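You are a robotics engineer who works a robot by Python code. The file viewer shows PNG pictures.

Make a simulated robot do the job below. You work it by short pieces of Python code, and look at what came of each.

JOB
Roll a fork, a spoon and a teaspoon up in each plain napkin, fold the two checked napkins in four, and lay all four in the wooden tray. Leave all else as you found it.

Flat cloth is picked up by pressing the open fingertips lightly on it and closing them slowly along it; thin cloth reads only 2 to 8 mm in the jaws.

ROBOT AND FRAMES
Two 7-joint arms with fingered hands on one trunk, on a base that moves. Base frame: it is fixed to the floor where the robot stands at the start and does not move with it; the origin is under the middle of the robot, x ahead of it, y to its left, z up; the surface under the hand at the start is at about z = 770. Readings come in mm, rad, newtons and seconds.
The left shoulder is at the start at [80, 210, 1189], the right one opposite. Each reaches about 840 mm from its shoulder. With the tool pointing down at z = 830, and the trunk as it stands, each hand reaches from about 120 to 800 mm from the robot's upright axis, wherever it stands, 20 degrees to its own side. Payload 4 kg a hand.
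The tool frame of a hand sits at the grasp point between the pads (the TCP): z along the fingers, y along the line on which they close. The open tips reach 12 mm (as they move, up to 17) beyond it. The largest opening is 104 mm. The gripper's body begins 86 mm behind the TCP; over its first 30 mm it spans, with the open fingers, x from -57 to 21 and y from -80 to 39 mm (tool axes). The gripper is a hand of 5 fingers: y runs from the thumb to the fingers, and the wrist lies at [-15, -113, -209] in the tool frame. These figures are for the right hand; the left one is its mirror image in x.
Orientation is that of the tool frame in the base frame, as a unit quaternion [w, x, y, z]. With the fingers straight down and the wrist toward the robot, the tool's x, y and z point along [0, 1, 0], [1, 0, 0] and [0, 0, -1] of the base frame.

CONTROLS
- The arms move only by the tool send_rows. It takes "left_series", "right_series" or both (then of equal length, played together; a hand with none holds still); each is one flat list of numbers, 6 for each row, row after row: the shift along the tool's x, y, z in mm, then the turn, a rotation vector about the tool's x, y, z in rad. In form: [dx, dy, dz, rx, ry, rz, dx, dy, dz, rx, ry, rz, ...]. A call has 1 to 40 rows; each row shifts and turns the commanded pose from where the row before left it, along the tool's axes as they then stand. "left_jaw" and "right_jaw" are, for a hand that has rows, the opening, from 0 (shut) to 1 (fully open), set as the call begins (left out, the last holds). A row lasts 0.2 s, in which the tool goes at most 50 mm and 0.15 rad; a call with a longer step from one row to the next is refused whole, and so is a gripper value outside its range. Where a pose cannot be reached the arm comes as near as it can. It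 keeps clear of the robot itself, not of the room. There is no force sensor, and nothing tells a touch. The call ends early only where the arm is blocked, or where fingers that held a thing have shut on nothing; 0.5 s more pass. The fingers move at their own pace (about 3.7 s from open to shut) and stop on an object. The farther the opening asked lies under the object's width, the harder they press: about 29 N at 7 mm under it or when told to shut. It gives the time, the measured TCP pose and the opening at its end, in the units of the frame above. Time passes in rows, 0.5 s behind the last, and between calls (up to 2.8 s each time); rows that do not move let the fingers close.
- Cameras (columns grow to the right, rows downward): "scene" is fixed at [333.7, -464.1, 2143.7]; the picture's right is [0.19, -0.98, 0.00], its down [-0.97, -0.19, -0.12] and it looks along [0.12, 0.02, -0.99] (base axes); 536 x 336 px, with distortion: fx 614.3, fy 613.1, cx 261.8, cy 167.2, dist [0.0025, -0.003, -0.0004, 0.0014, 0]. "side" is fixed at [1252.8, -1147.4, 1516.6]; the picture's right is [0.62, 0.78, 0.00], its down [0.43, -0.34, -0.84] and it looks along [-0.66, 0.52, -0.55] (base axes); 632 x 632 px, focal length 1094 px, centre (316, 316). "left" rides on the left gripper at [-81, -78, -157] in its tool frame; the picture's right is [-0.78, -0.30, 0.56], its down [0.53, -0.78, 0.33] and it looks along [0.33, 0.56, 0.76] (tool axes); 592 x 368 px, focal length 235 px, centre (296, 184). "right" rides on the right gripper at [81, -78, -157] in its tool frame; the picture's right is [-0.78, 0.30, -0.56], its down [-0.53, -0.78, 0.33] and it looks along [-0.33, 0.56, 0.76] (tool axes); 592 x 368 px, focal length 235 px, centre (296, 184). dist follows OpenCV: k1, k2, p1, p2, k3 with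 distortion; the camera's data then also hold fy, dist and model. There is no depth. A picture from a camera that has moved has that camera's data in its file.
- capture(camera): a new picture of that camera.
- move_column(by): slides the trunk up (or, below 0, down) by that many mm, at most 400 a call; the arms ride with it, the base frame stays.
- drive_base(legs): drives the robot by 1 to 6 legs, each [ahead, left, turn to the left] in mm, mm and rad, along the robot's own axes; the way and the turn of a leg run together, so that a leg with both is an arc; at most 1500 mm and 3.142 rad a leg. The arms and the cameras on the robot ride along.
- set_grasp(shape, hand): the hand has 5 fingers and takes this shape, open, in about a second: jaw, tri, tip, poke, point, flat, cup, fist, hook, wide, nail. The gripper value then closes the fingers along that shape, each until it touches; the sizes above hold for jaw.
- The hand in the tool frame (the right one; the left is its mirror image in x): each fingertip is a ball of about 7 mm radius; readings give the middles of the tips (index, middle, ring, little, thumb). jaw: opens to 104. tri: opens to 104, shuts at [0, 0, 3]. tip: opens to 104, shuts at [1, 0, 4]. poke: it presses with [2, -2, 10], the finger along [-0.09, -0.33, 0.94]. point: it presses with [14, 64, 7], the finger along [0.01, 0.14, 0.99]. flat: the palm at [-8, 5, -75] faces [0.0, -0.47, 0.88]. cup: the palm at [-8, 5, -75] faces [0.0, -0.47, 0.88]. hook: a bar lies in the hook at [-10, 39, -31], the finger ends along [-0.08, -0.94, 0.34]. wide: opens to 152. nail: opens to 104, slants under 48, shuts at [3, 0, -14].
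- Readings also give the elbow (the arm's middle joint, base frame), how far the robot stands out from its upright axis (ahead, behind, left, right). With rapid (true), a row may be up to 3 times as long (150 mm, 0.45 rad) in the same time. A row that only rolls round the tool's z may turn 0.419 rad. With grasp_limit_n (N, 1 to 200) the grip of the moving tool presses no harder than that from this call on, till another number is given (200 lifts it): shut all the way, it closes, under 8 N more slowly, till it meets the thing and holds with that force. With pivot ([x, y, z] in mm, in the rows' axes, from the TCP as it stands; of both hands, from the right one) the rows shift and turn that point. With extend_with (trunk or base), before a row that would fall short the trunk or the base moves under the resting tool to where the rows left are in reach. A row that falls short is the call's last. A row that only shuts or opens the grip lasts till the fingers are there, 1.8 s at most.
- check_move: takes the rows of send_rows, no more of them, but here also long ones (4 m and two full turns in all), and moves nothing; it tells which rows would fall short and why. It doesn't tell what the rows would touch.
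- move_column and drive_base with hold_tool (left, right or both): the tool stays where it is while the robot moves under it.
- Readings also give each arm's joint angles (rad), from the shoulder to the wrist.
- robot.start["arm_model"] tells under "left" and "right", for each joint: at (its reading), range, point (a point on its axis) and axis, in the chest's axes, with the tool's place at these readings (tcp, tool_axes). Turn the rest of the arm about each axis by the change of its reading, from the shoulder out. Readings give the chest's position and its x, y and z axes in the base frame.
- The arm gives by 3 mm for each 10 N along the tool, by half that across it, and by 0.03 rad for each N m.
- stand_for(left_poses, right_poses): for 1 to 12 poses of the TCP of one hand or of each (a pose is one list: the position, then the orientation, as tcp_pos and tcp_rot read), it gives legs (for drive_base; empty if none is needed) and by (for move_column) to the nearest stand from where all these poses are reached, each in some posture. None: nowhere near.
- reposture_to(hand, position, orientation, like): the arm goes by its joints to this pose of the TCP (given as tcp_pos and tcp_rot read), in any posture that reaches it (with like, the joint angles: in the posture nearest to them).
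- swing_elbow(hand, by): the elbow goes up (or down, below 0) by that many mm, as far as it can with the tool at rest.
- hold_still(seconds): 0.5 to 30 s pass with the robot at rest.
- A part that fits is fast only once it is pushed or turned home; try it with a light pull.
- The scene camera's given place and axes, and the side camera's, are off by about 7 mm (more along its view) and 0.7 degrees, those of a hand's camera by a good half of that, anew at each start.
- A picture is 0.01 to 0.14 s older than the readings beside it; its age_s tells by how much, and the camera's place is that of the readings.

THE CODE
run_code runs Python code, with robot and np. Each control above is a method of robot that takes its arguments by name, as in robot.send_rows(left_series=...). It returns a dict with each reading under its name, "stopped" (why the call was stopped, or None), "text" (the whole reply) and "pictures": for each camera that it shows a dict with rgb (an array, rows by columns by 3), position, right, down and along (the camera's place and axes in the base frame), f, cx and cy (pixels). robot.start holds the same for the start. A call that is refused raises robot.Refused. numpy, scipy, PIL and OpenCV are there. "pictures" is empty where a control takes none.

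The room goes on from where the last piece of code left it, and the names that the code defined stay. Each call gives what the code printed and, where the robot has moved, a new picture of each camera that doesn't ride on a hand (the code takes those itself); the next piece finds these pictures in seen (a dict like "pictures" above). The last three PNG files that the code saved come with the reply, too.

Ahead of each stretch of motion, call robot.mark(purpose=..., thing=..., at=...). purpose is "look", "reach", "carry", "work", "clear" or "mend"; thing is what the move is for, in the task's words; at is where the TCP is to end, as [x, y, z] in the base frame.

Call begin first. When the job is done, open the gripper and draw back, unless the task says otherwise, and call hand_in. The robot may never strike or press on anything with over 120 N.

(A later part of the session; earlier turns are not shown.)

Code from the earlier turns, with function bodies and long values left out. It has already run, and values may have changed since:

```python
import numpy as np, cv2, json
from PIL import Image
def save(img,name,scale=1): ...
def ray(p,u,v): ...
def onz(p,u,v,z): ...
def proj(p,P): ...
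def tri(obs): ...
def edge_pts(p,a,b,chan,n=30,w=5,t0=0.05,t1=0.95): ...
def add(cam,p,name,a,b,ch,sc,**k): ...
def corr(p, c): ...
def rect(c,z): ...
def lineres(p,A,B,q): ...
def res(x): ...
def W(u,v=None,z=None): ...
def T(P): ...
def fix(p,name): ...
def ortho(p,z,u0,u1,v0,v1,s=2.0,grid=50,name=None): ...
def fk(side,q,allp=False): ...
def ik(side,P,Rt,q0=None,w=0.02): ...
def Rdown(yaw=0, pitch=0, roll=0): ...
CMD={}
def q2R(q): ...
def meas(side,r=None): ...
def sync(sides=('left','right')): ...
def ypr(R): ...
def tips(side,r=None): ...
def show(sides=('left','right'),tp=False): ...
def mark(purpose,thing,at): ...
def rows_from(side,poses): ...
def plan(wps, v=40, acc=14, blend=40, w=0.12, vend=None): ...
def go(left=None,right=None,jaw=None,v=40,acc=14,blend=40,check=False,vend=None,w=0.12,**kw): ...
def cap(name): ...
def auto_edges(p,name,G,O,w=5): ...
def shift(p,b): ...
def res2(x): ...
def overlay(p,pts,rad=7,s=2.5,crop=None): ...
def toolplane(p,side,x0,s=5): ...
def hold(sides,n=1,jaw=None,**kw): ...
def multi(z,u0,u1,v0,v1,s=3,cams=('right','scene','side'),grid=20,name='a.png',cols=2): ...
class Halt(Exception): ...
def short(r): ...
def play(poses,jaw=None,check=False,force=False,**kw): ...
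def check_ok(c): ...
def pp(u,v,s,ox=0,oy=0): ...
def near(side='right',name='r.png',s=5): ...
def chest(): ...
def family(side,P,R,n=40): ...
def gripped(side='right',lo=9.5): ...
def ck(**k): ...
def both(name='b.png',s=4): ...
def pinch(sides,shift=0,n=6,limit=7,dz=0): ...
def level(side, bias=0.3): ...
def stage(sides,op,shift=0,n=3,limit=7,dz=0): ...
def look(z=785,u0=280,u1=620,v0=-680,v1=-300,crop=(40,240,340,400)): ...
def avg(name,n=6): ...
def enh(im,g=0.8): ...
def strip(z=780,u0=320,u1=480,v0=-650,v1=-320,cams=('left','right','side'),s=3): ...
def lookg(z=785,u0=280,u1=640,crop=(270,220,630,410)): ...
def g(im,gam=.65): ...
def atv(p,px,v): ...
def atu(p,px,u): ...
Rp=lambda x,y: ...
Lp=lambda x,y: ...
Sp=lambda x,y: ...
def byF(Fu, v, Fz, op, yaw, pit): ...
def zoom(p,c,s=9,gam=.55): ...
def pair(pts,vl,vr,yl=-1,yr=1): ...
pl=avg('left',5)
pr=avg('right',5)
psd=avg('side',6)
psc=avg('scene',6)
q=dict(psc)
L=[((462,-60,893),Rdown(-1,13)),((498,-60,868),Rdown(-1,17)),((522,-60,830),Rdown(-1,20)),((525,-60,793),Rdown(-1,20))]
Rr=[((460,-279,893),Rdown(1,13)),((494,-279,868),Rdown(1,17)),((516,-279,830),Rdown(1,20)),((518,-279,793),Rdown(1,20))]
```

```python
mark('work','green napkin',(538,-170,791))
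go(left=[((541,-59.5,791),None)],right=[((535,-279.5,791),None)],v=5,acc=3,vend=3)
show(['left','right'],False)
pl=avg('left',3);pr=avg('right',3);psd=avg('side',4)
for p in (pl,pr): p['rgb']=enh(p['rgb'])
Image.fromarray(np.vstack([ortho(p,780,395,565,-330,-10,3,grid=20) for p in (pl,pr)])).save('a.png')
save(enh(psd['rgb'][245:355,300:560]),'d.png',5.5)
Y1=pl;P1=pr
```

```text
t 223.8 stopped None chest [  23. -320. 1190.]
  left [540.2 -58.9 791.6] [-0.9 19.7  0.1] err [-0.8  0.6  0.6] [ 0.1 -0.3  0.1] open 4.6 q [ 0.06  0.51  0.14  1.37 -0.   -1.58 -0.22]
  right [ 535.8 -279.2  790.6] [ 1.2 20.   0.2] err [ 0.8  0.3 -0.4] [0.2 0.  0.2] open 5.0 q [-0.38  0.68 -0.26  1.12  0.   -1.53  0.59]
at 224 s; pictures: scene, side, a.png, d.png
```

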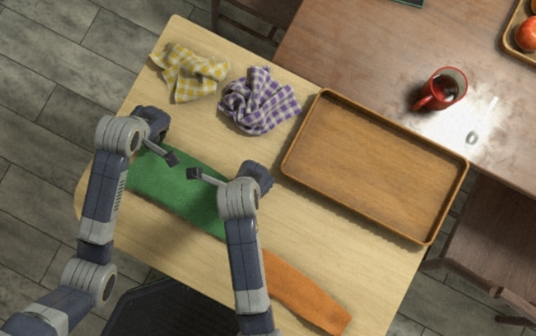

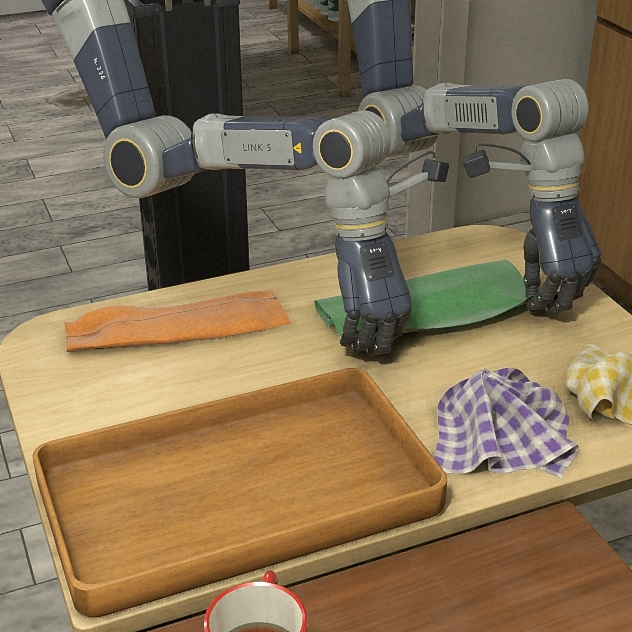

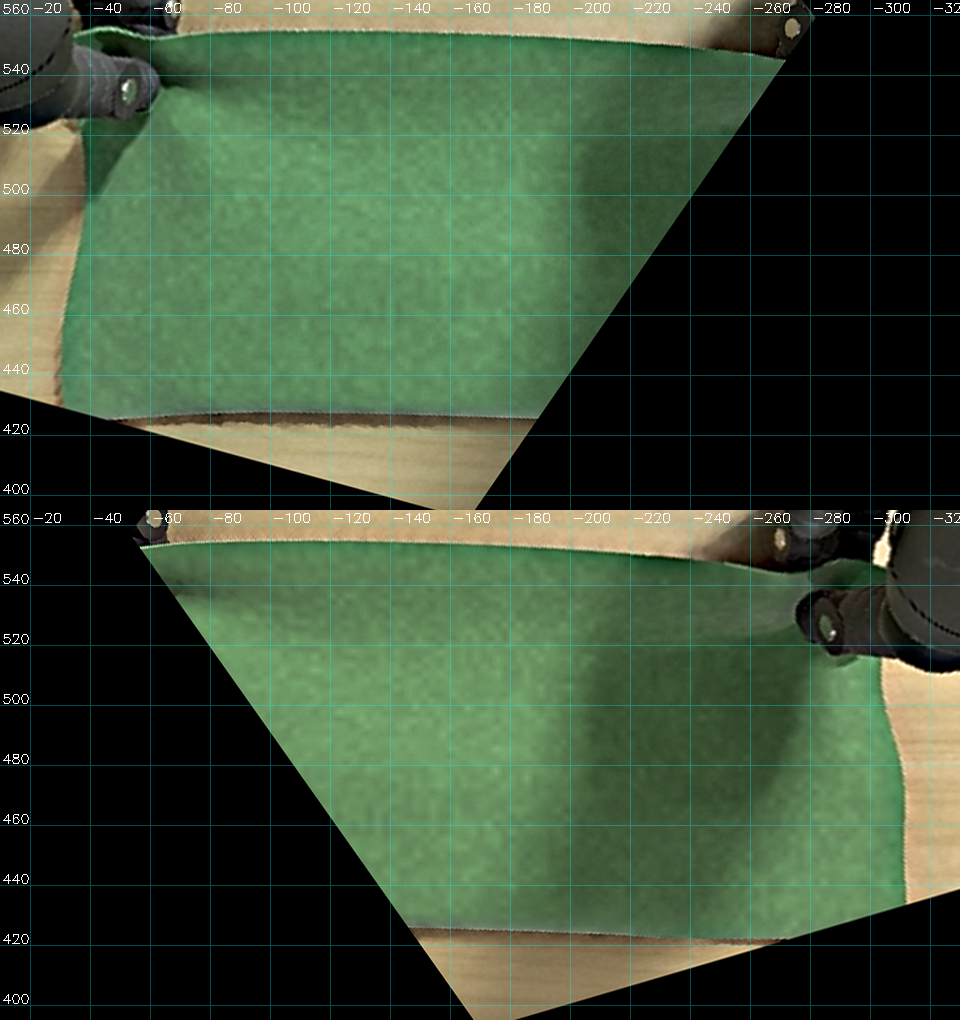

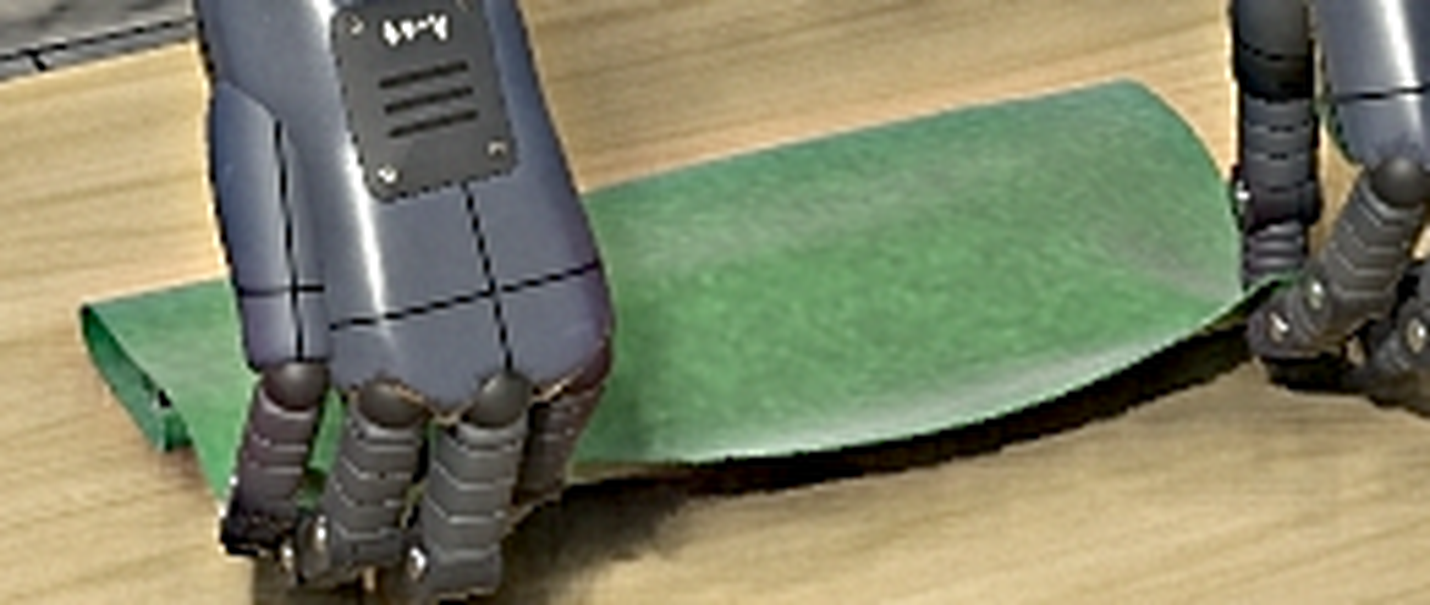

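```python
mark('clear','green napkin',(545,-170,803))
ps={}
for s,y in (('left',-1),('right',1)):
    P0,_=CMD[s];ps[s]=[(P0+np.array([5*f,0,11*f**1.3]),Rdown(y,20-6*f)) for f in np.arange(1,6)/5]
play(ps,jaw={'left':60,'right':60})
mark('reach','green napkin roll',(452,-165,815))
a=dict(left=[((535,-64,830),Rdown(-5,10)),((470,-88,832),Rdown(-18,2)),((453,-94,815),Rdown(-20,0))],right=[((530,-274,830),Rdown(5,10)),((468,-245,832),Rdown(18,2)),((450,-238,815),Rdown(20,0))])
print(ck(**a,v=22,acc=8,blend=20,w=0.1,vend=6))
go(**a,v=22,acc=8,blend=20,w=0.1,vend=6)
show(['left','right'],True)
lookg(crop=(270,200,630,390))
```

```text
(8, ['every row is in reach'])
t 227.2 stopped None chest [  22. -320. 1190.]
  left [452.3 -94.1 814.8] [-20.2  -0.    0.3] err [-0.7 -0.1 -0.2] [-0.2 -0.   0.3] open 60.7 q [ 0.09  0.04  0.17  1.94  0.35 -1.43 -0.58]
    tool tips [[-6.5, 37.2, 4.2], [11.0, 37.7, 3.7], [27.2, 37.5, -0.4], [41.8, 39.7, -12.1], [0.1, -38.0, 2.4]]
    tips [[484.9, -113.0, 810.6], [491.4, -96.7, 811.1], [496.8, -81.5, 815.3], [503.9, -68.6, 827.1], [416.6, -80.8, 812.4]]
  right [ 450.7 -237.3  814.8] [20.   0.2  0.3] err [ 0.7  0.7 -0.2] [0.  0.2 0.3] open 58.4 q [-0.42  0.32 -0.42  1.64 -0.18 -1.37  0.51]
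    tool tips [[6.6, 37.5, 4.2], [-11.5, 37.6, 3.7], [-26.5, 37.8, 0.1], [-43.1, 39.8, -12.2], [0.0, -38.4, 3.2]]
    tips [[483.6, -218.2, 810.5], [489.9, -235.2, 810.9], [495.3, -249.2, 814.4], [502.9, -264.2, 826.6], [414.6, -250.4, 811.7]]
at 227 s; pictures: scene, side, a.png, d.png, b.png
```

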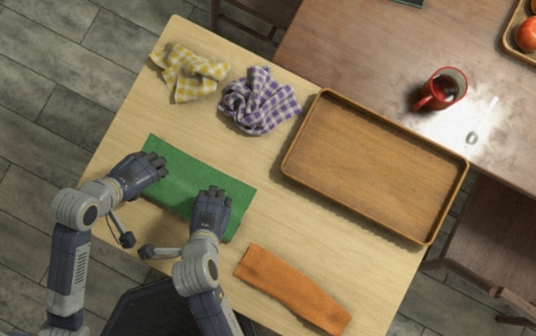

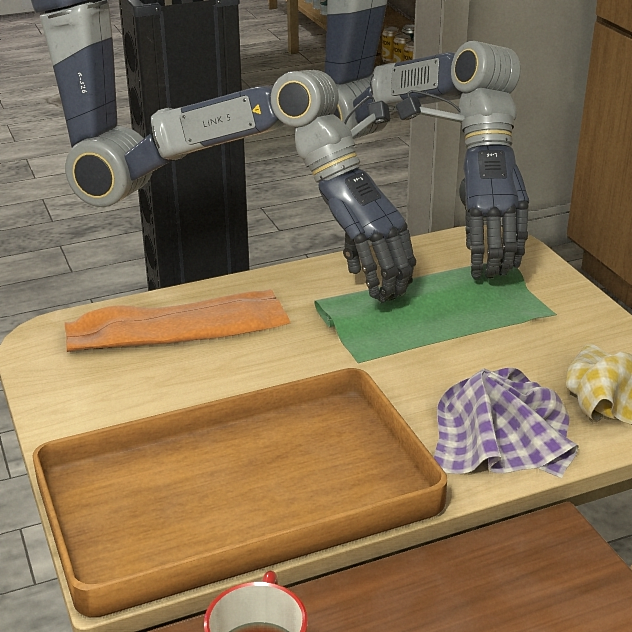

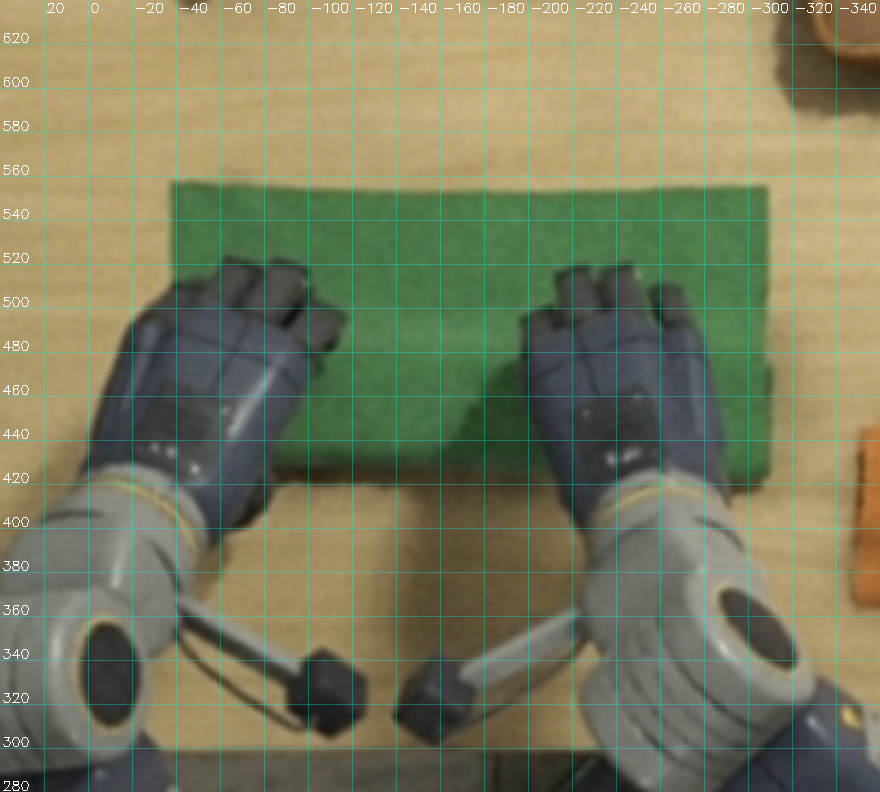

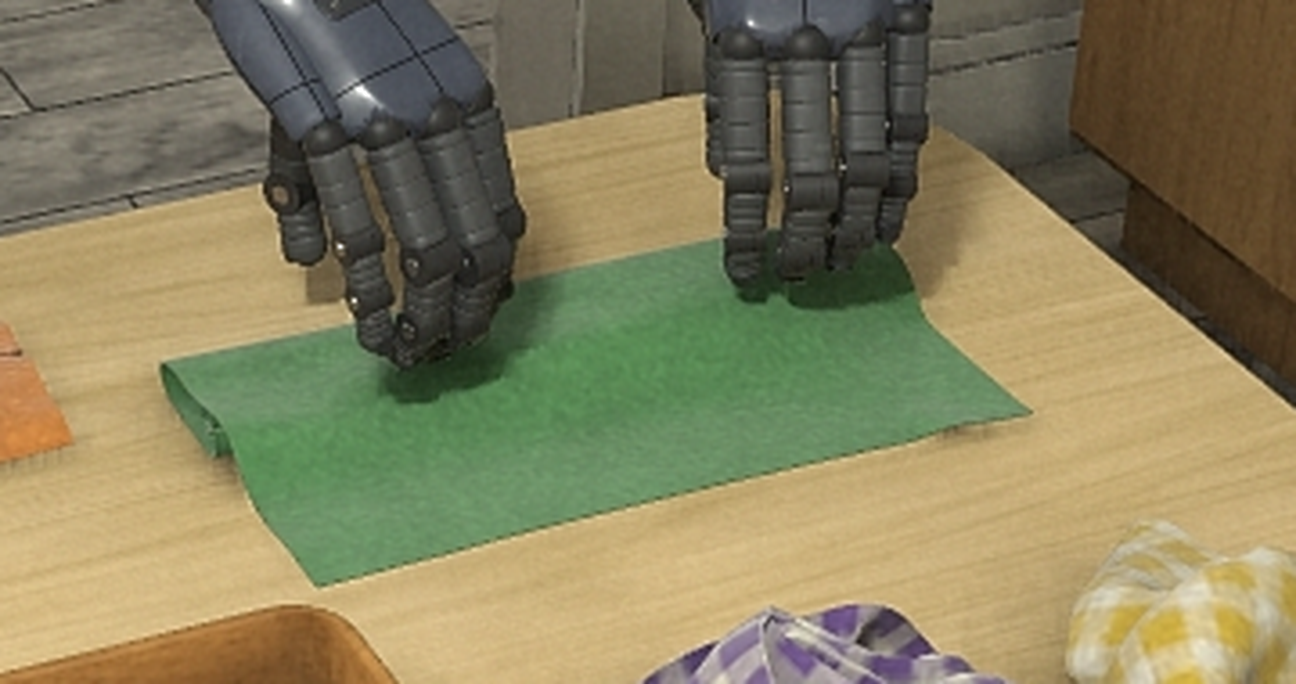

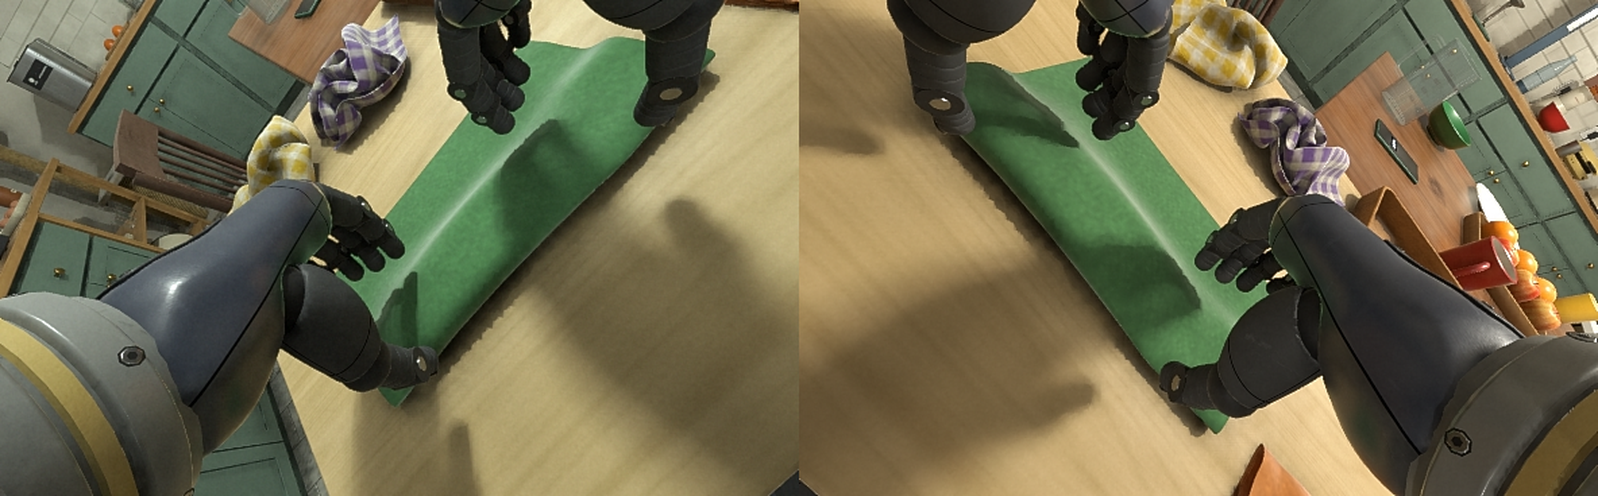

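```python
pl=avg('left',3);pr=avg('right',3);psd=avg('side',5)
for p in (pl,pr): p['rgb']=enh(p['rgb'])
Image.fromarray(np.vstack([ortho(p,789,400,530,-330,-10,3.6,grid=10) for p in (pl,pr)])).save('a.png')
im=enh(psd['rgb'][275:370,305:565]);f=im.astype(float);im=np.clip((f-f[40:60,80:180].mean((0,1)))*3+128,0,255).astype(np.uint8)
save(im,'d.png',5.5)
print(atv(psd,(270+218/3.6,200+456/3.6),-307).round(),atv(psd,(270+228/3.6,200+425/3.6),-307).round())
```

```text
[ 471. -307.  769.] [ 480. -307.  787.]
at 227 s; pictures: a.png, d.png
```

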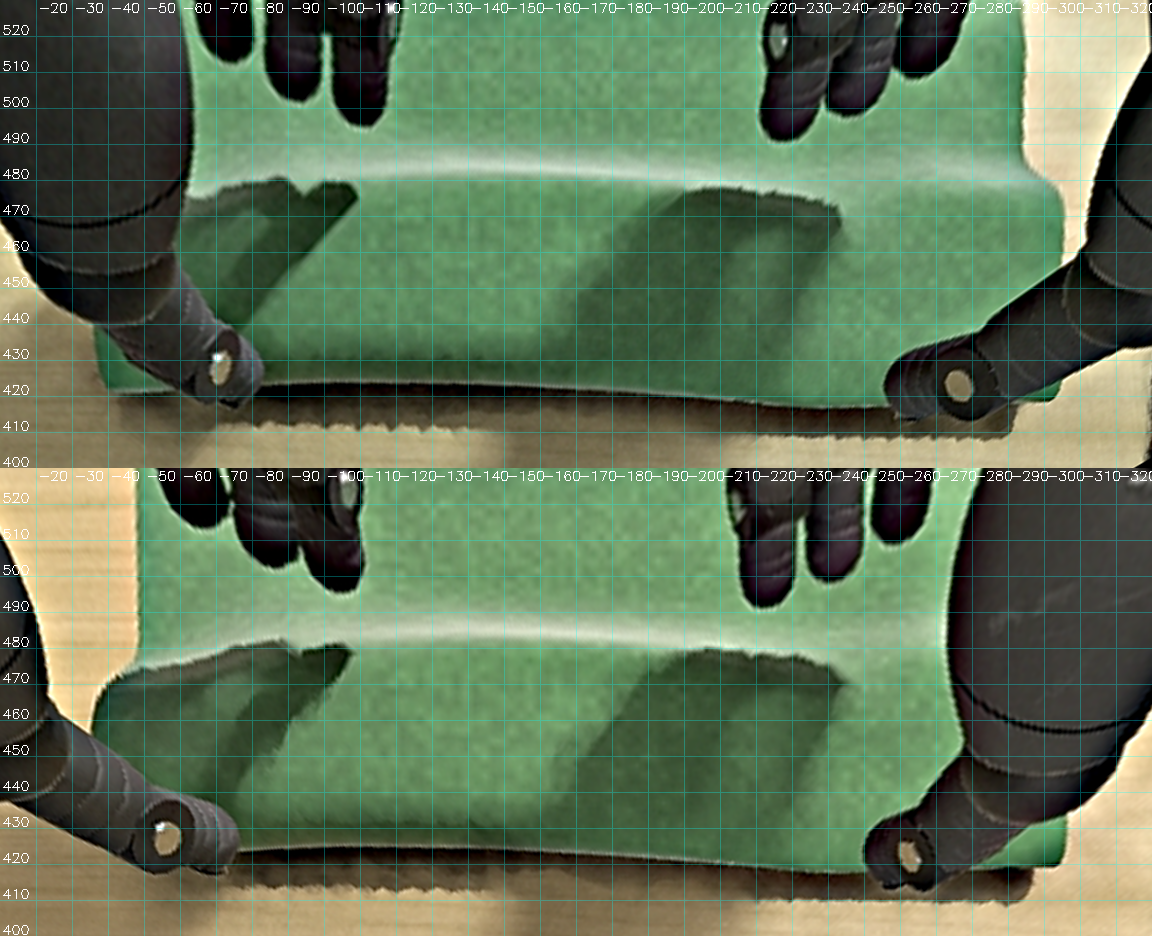

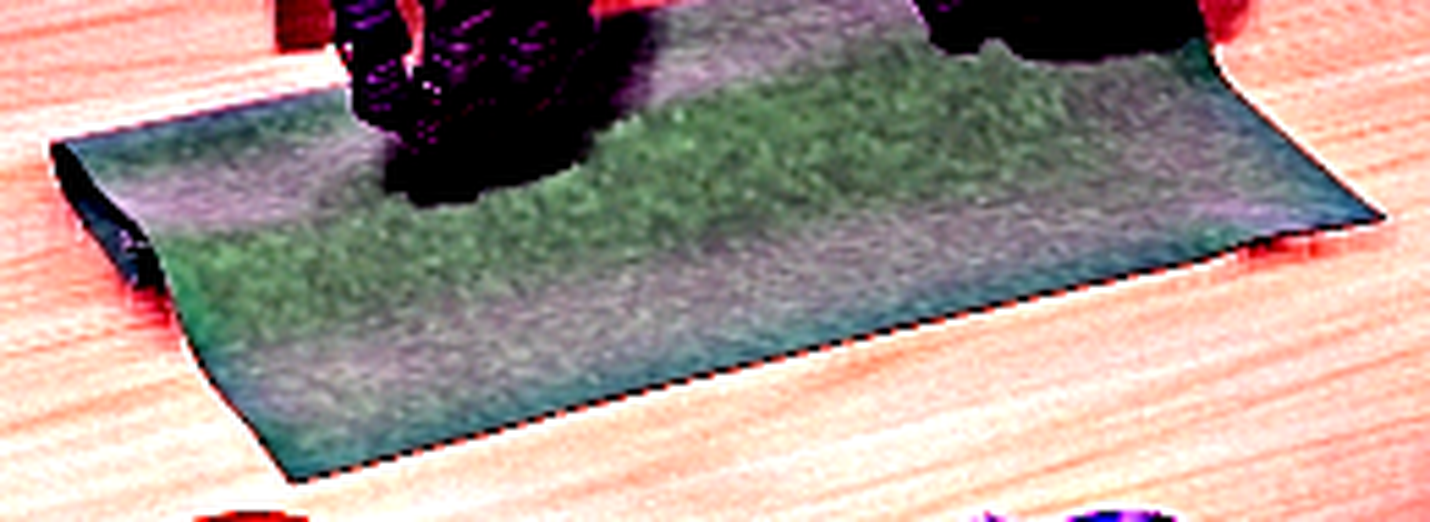

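```python
mark('reach','green napkin roll',(450,-170,784))
a=dict(left=[((452,-101,806),Rdown(-24,0)),((451.5,-102,784.3),Rdown(-24,-0.5))],right=[((448.5,-237,806),Rdown(24,0)),((448,-237,784.3),Rdown(24,-0.5))])
print(ck(**a,v=8,acc=4,blend=4,w=0.04,vend=3))
go(**a,jaw={'left':72,'right':72},v=8,acc=4,blend=4,w=0.04,vend=3)
show(['left','right'],True)
save(np.hstack([cap('left')['rgb'],cap('right')['rgb']]),'b.png',1.35)
save(cap('side')['rgb'][240:380,290:580],'d.png',4.5)
```

```text
(6, ['every row is in reach'])
t 228.7 stopped None chest [  22. -320. 1190.]
  left [ 451.  -101.9  784.2] [-24.1  -0.4  -0. ] err [-0.5  0.1 -0.1] [-0.1  0.1  0. ] open 72.0 q [ 0.09 -0.    0.17  1.86  0.41 -1.34 -0.67]
    tool tips [[-5.7, 43.1, 3.8], [10.5, 43.0, 4.1], [28.7, 42.5, 0.7], [42.7, 46.0, -12.6], [-0.3, -44.3, 3.2]]
    tips [[488.0, -124.7, 780.7], [494.6, -109.9, 780.4], [501.5, -93.1, 783.7], [510.4, -81.7, 797.1], [410.5, -84.1, 780.7]]
  right [ 448.7 -236.9  784.2] [24.1 -0.6  0.2] err [ 0.7  0.1 -0.1] [ 0.1 -0.1  0.2] open 70.8 q [-0.4   0.26 -0.43  1.59 -0.16 -1.23  0.44]
    tool tips [[5.5, 43.1, 4.6], [-11.5, 42.4, 3.8], [-27.2, 44.8, -0.2], [-41.9, 46.3, -12.6], [0.4, -43.7, 3.1]]
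    tips [[485.8, -214.3, 780.1], [492.1, -230.1, 780.8], [500.7, -243.5, 784.8], [508.0, -256.4, 797.1], [408.7, -254.4, 780.7]]
at 229 s; pictures: scene, side, b.png, d.png
```

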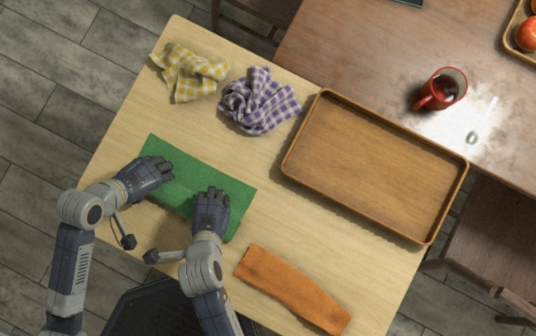

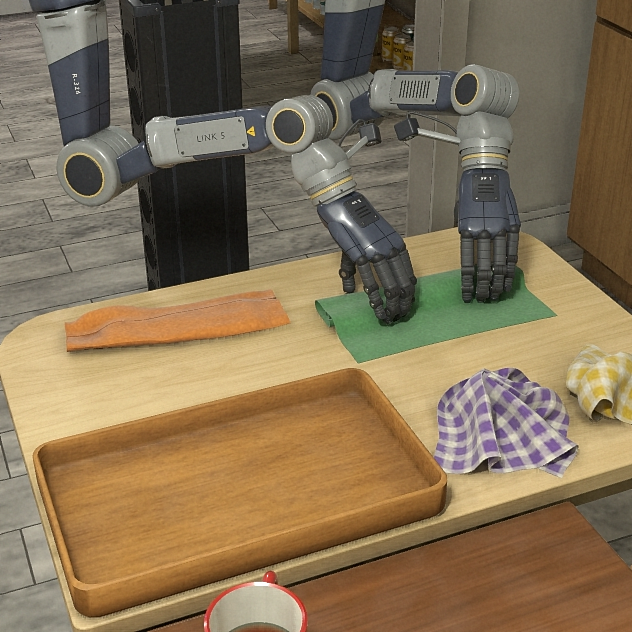

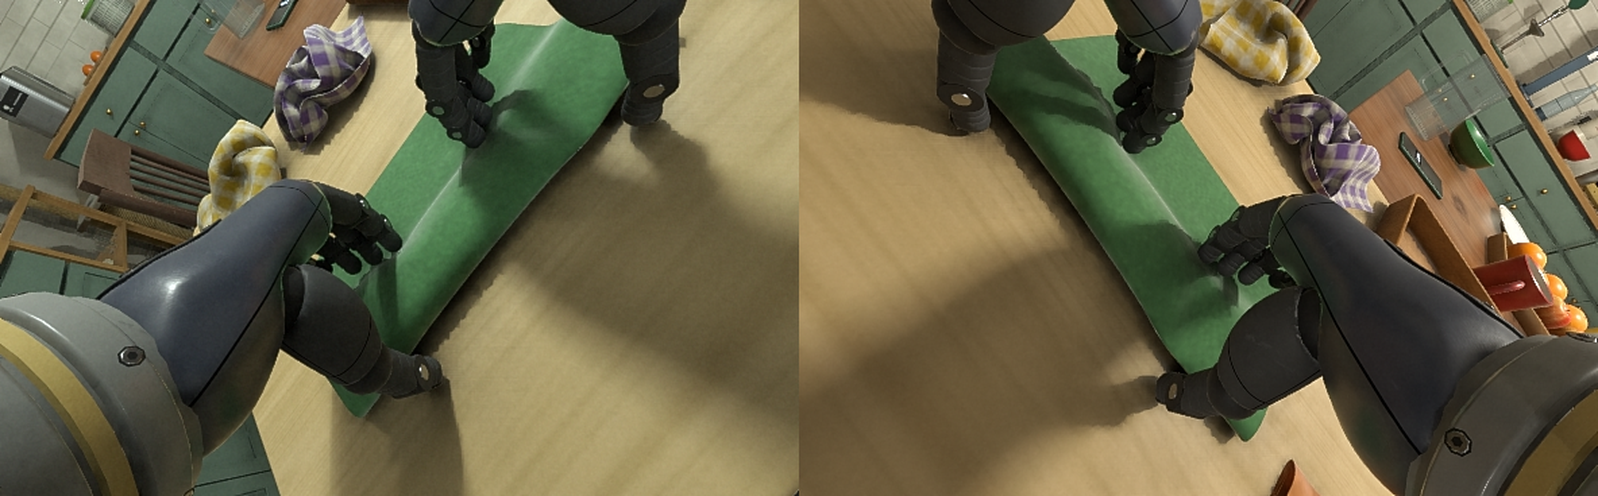

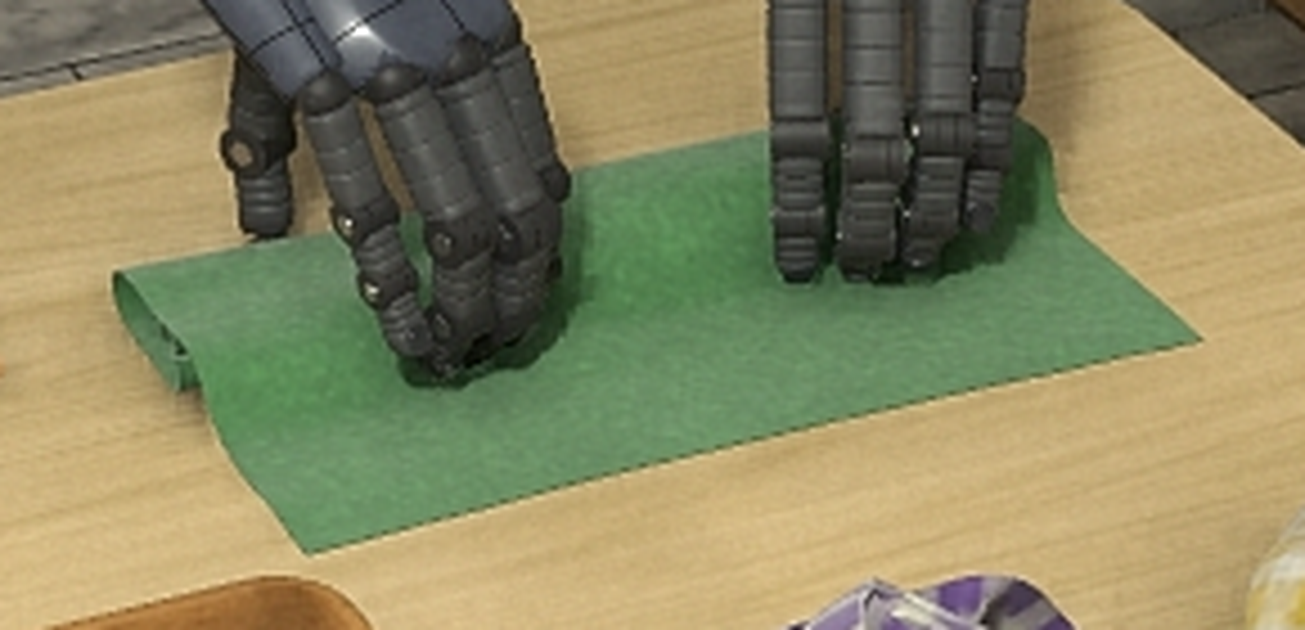

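```python
mark('reach','green napkin roll',(447,-170,783))
n=10;ps={}
for s in ('left','right'):
    P0,R_=CMD[s];ps[s]=[(P0+np.array([-2.5,0,-1.0])*min(1,k/6),R_) for k in range(1,n+1)]
play(ps,jaw={'left':14,'right':20},grasp_limit_n=10)
show(['left','right'],True)
save(np.hstack([cap('left')['rgb'],cap('right')['rgb']]),'b.png',1.35)
save(cap('side')['rgb'][240:380,290:580],'d.png',4.5)
```

```text
t 232.3 stopped None chest [  22. -320. 1190.]
  left [ 448.7 -102.3  784.1] [-23.7  -0.8   0. ] err [-0.3 -0.3  0.8] [ 0.3 -0.3  0. ] open 13.2 q [ 0.09 -0.02  0.17  1.87  0.41 -1.33 -0.67]
    tool tips [[-5.5, 14.0, 5.1], [10.9, 11.0, 4.3], [27.8, 6.4, 0.8], [43.2, 8.4, -11.6], [-2.6, -19.4, 2.6]]
    tips [[459.4, -113.0, 779.2], [463.2, -96.7, 780.0], [465.8, -79.4, 783.4], [473.6, -66.0, 795.8], [429.9, -96.9, 781.2]]
  right [ 446.  -236.2  783.9] [24.1 -0.7  0.3] err [0.5 0.8 0.6] [ 0.1 -0.2  0.3] open 15.8 q [-0.4   0.26 -0.43  1.6  -0.16 -1.23  0.44]
    tool tips [[6.3, 14.8, 3.2], [-11.4, 11.1, 2.6], [-27.1, 8.6, 0.0], [-41.8, 9.2, -12.0], [0.9, -18.0, 2.8]]
    tips [[457.0, -224.3, 780.9], [460.8, -242.0, 781.4], [464.9, -257.4, 783.9], [471.3, -270.7, 795.8], [429.2, -242.7, 780.9]]
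at 232 s; pictures: scene, side, b.png, d.png
```

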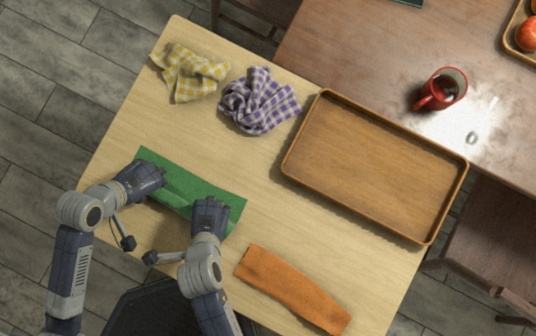

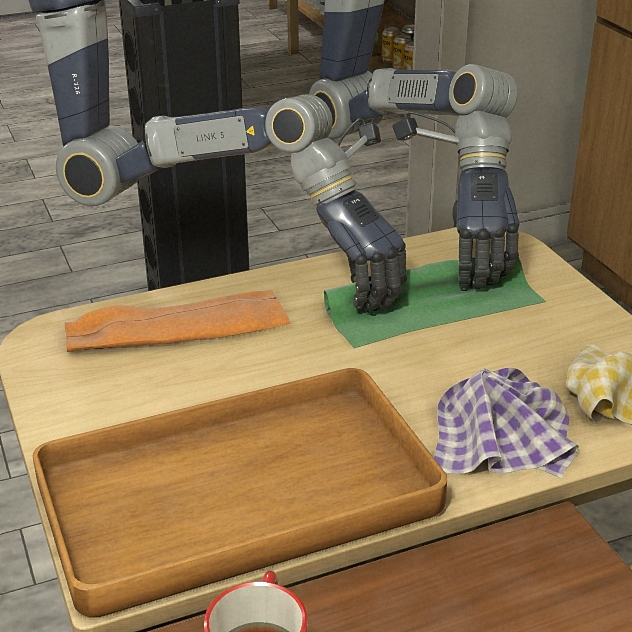

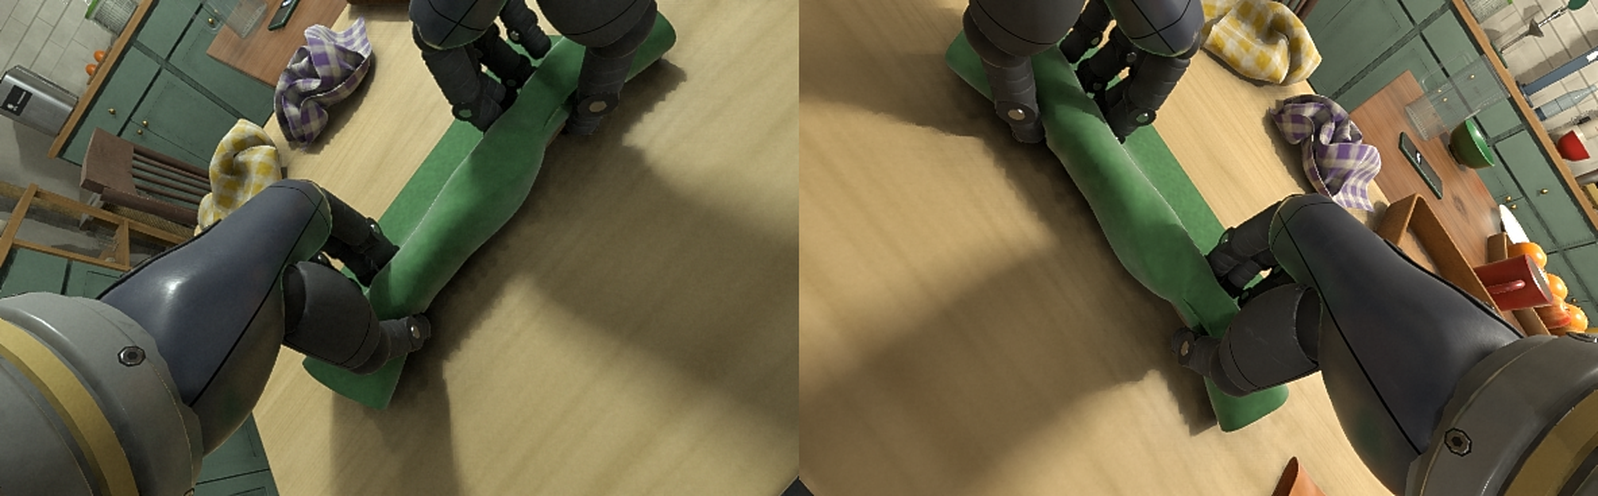

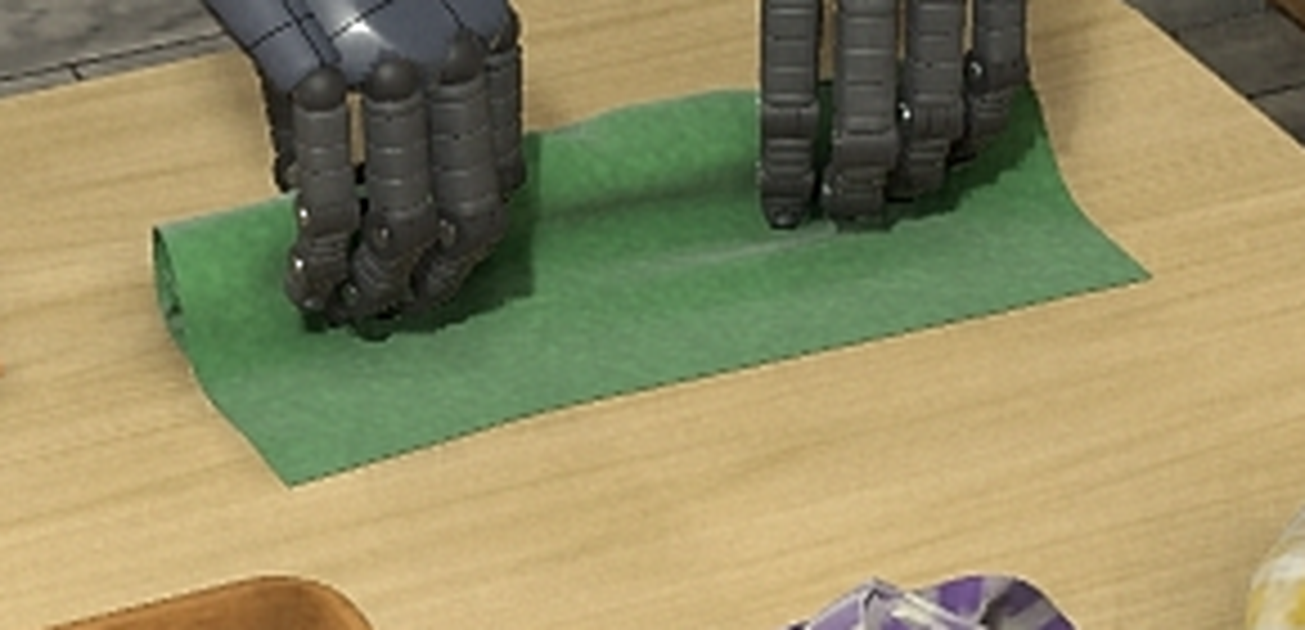

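```python
pl=avg('left',3);pr=avg('right',3);psd=avg('side',6);psc=avg('scene',5)
save(np.hstack([zoom(pl,(215,0,515,310),3,.6),zoom(pr,(90,10,390,320),3,.6)]),'b.png')
save(g(enh(psd['rgb'][280:350,315:375]),.7),'d.png',14)
q=dict(psc);q['rgb']=enh(psc['rgb']);ortho(q,790,390,550,-330,-10,4,grid=20,name='a.png')
```

```text
at 232 s; pictures: b.png, d.png, a.png
```

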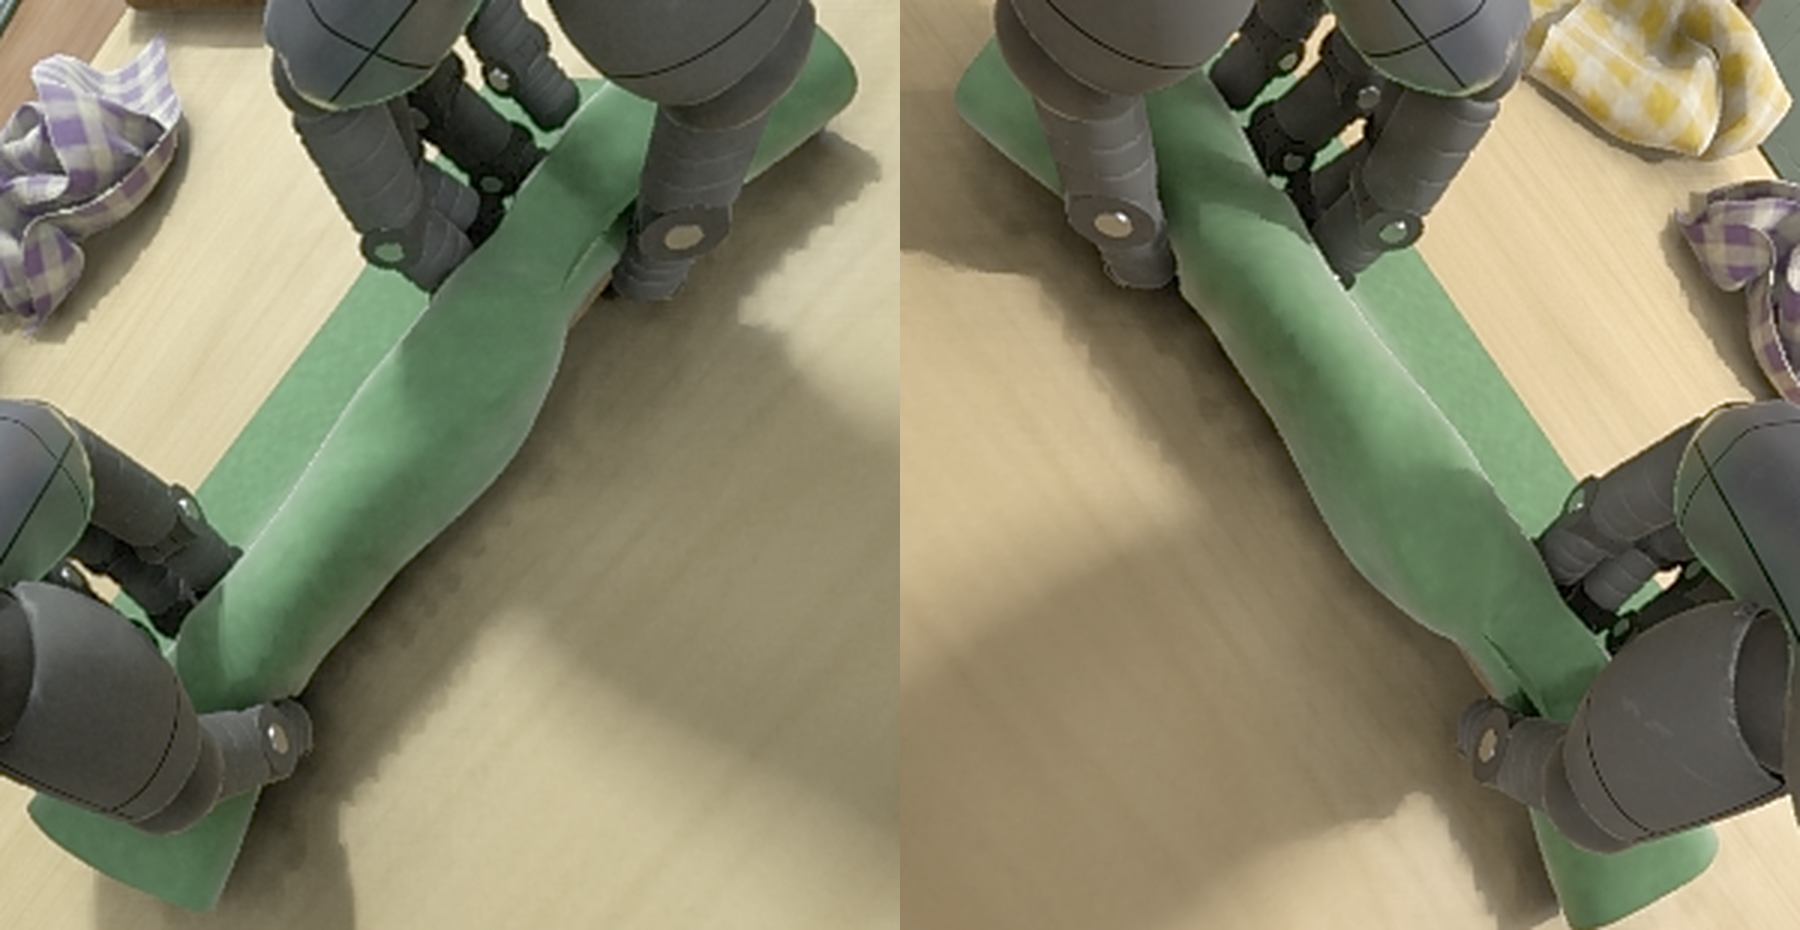

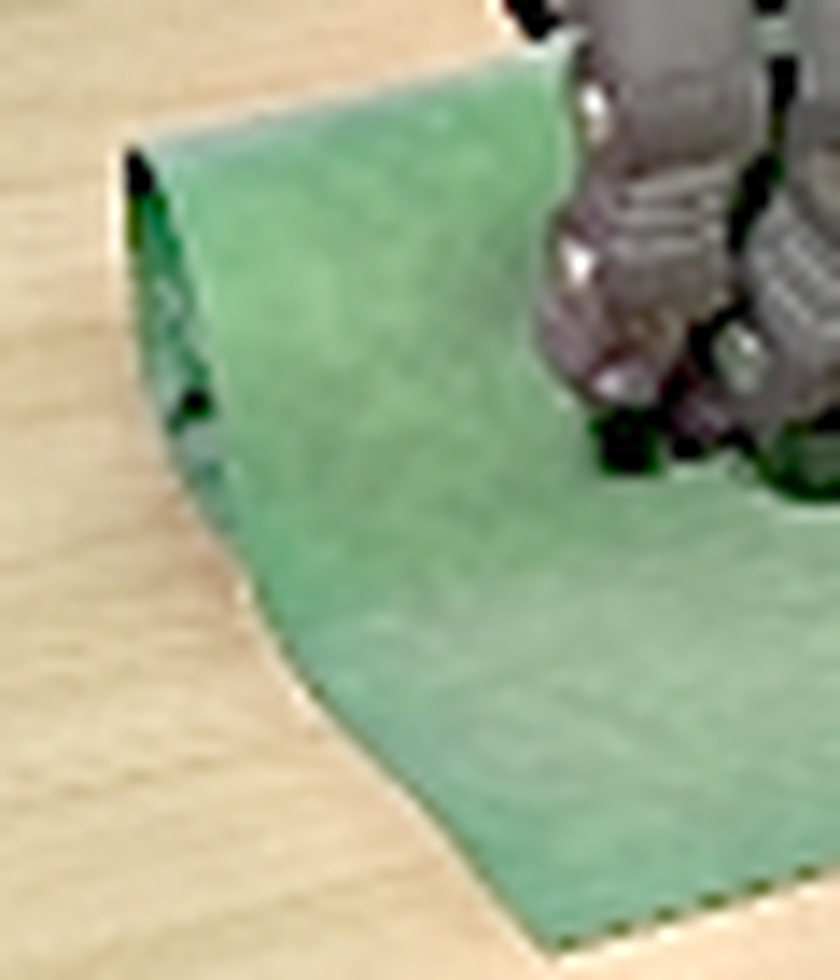

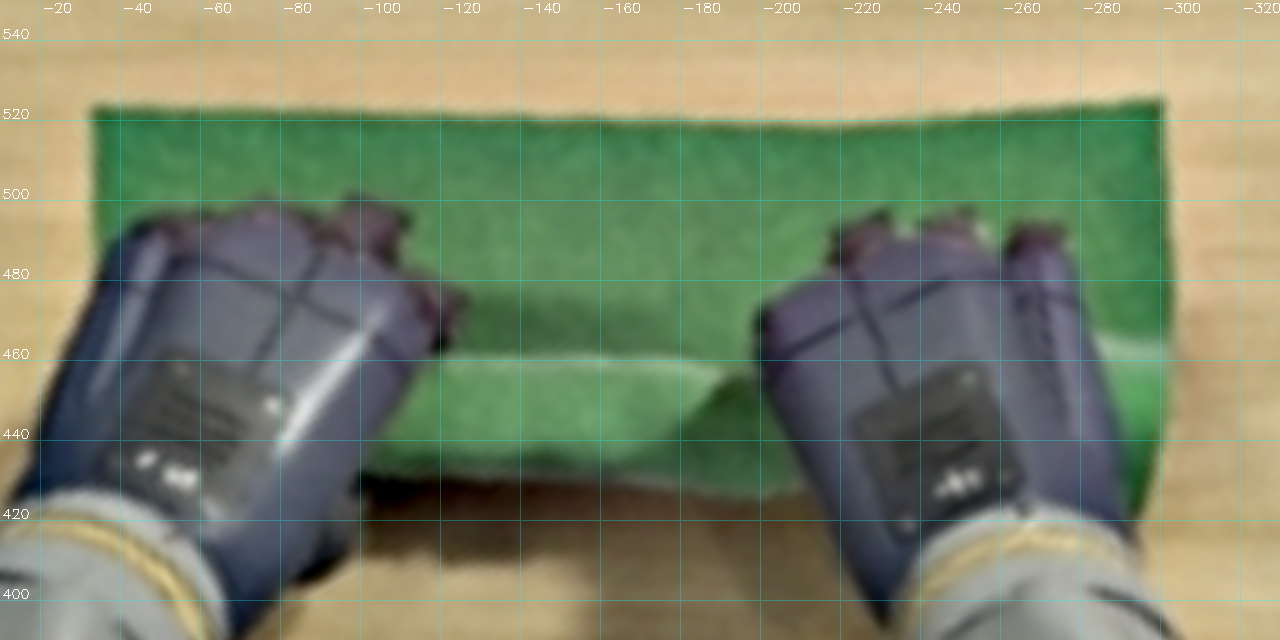

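```python
mark('carry','green napkin roll',(447,-190,850))
hold(['left','right'],2,jaw={'left':5,'right':7},grasp_limit_n=10)
show(['left','right'],False)
PL,RL=CMD['left'];PR,RR=CMD['right']
go(left=[(PL+[0,0,25],None),(PL+[1,-14,66],None)],right=[(PR+[0,0,25],None),(PR+[1,-14,66],None)],v=11,acc=3,blend=15,vend=6)
show(['left','right'],True)
save(np.hstack([cap('left')['rgb'],cap('right')['rgb']]),'b.png',1.35)
save(cap('side')['rgb'][200:360,280:570],'d.png',4.5)
```

```text
t 233.4 stopped None chest [  22. -320. 1190.]
  left [ 448.5 -102.3  784.1] [-23.7  -0.7  -0.1] err [-0.5 -0.3  0.8] [ 0.3 -0.2 -0.1] open 11.8 q [ 0.09 -0.02  0.17  1.87  0.41 -1.33 -0.67]
  right [ 446.  -236.3  784. ] [23.9 -0.7  0.3] err [0.5 0.7 0.7] [-0.1 -0.2  0.3] open 8.9 q [-0.4   0.26 -0.43  1.6  -0.16 -1.23  0.45]
t 235.8 stopped None chest [  22. -320. 1190.]
  left [ 449.6 -116.3  849.4] [-23.7  -0.6  -0. ] err [-0.4 -0.3  0.1] [ 0.3 -0.1  0. ] open 10.4 q [ 0.07  0.09  0.14  2.01  0.36 -1.55 -0.54]
    tool tips [[-5.9, 13.0, 4.7], [11.1, 8.5, 2.8], [28.2, 3.5, 0.2], [42.3, 6.1, -12.4], [-2.7, -17.3, 3.7]]
    tips [[459.1, -126.9, 844.8], [461.8, -109.6, 846.7], [464.1, -91.9, 849.2], [472.0, -80.0, 861.8], [432.7, -111.8, 845.5]]
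  right [ 446.4 -250.9  848.3] [23.9 -0.6  0.4] err [-0.1  0.1 -1. ] [-0.1 -0.1  0.4] open 2.8 q [-0.39  0.33 -0.41  1.76 -0.11 -1.45  0.38]
    tool tips [[5.3, 9.6, 5.5], [-11.6, 3.4, 4.0], [-27.0, 1.2, -0.4], [-43.2, 1.8, -10.8], [-0.1, -14.5, 3.7]]
    tips [[453.1, -242.1, 842.9], [454.3, -260.1, 844.3], [458.5, -275.1, 848.5], [465.5, -289.8, 858.8], [433.2, -256.9, 844.4]]
at 237 s; pictures: scene, side, b.png, d.png
```

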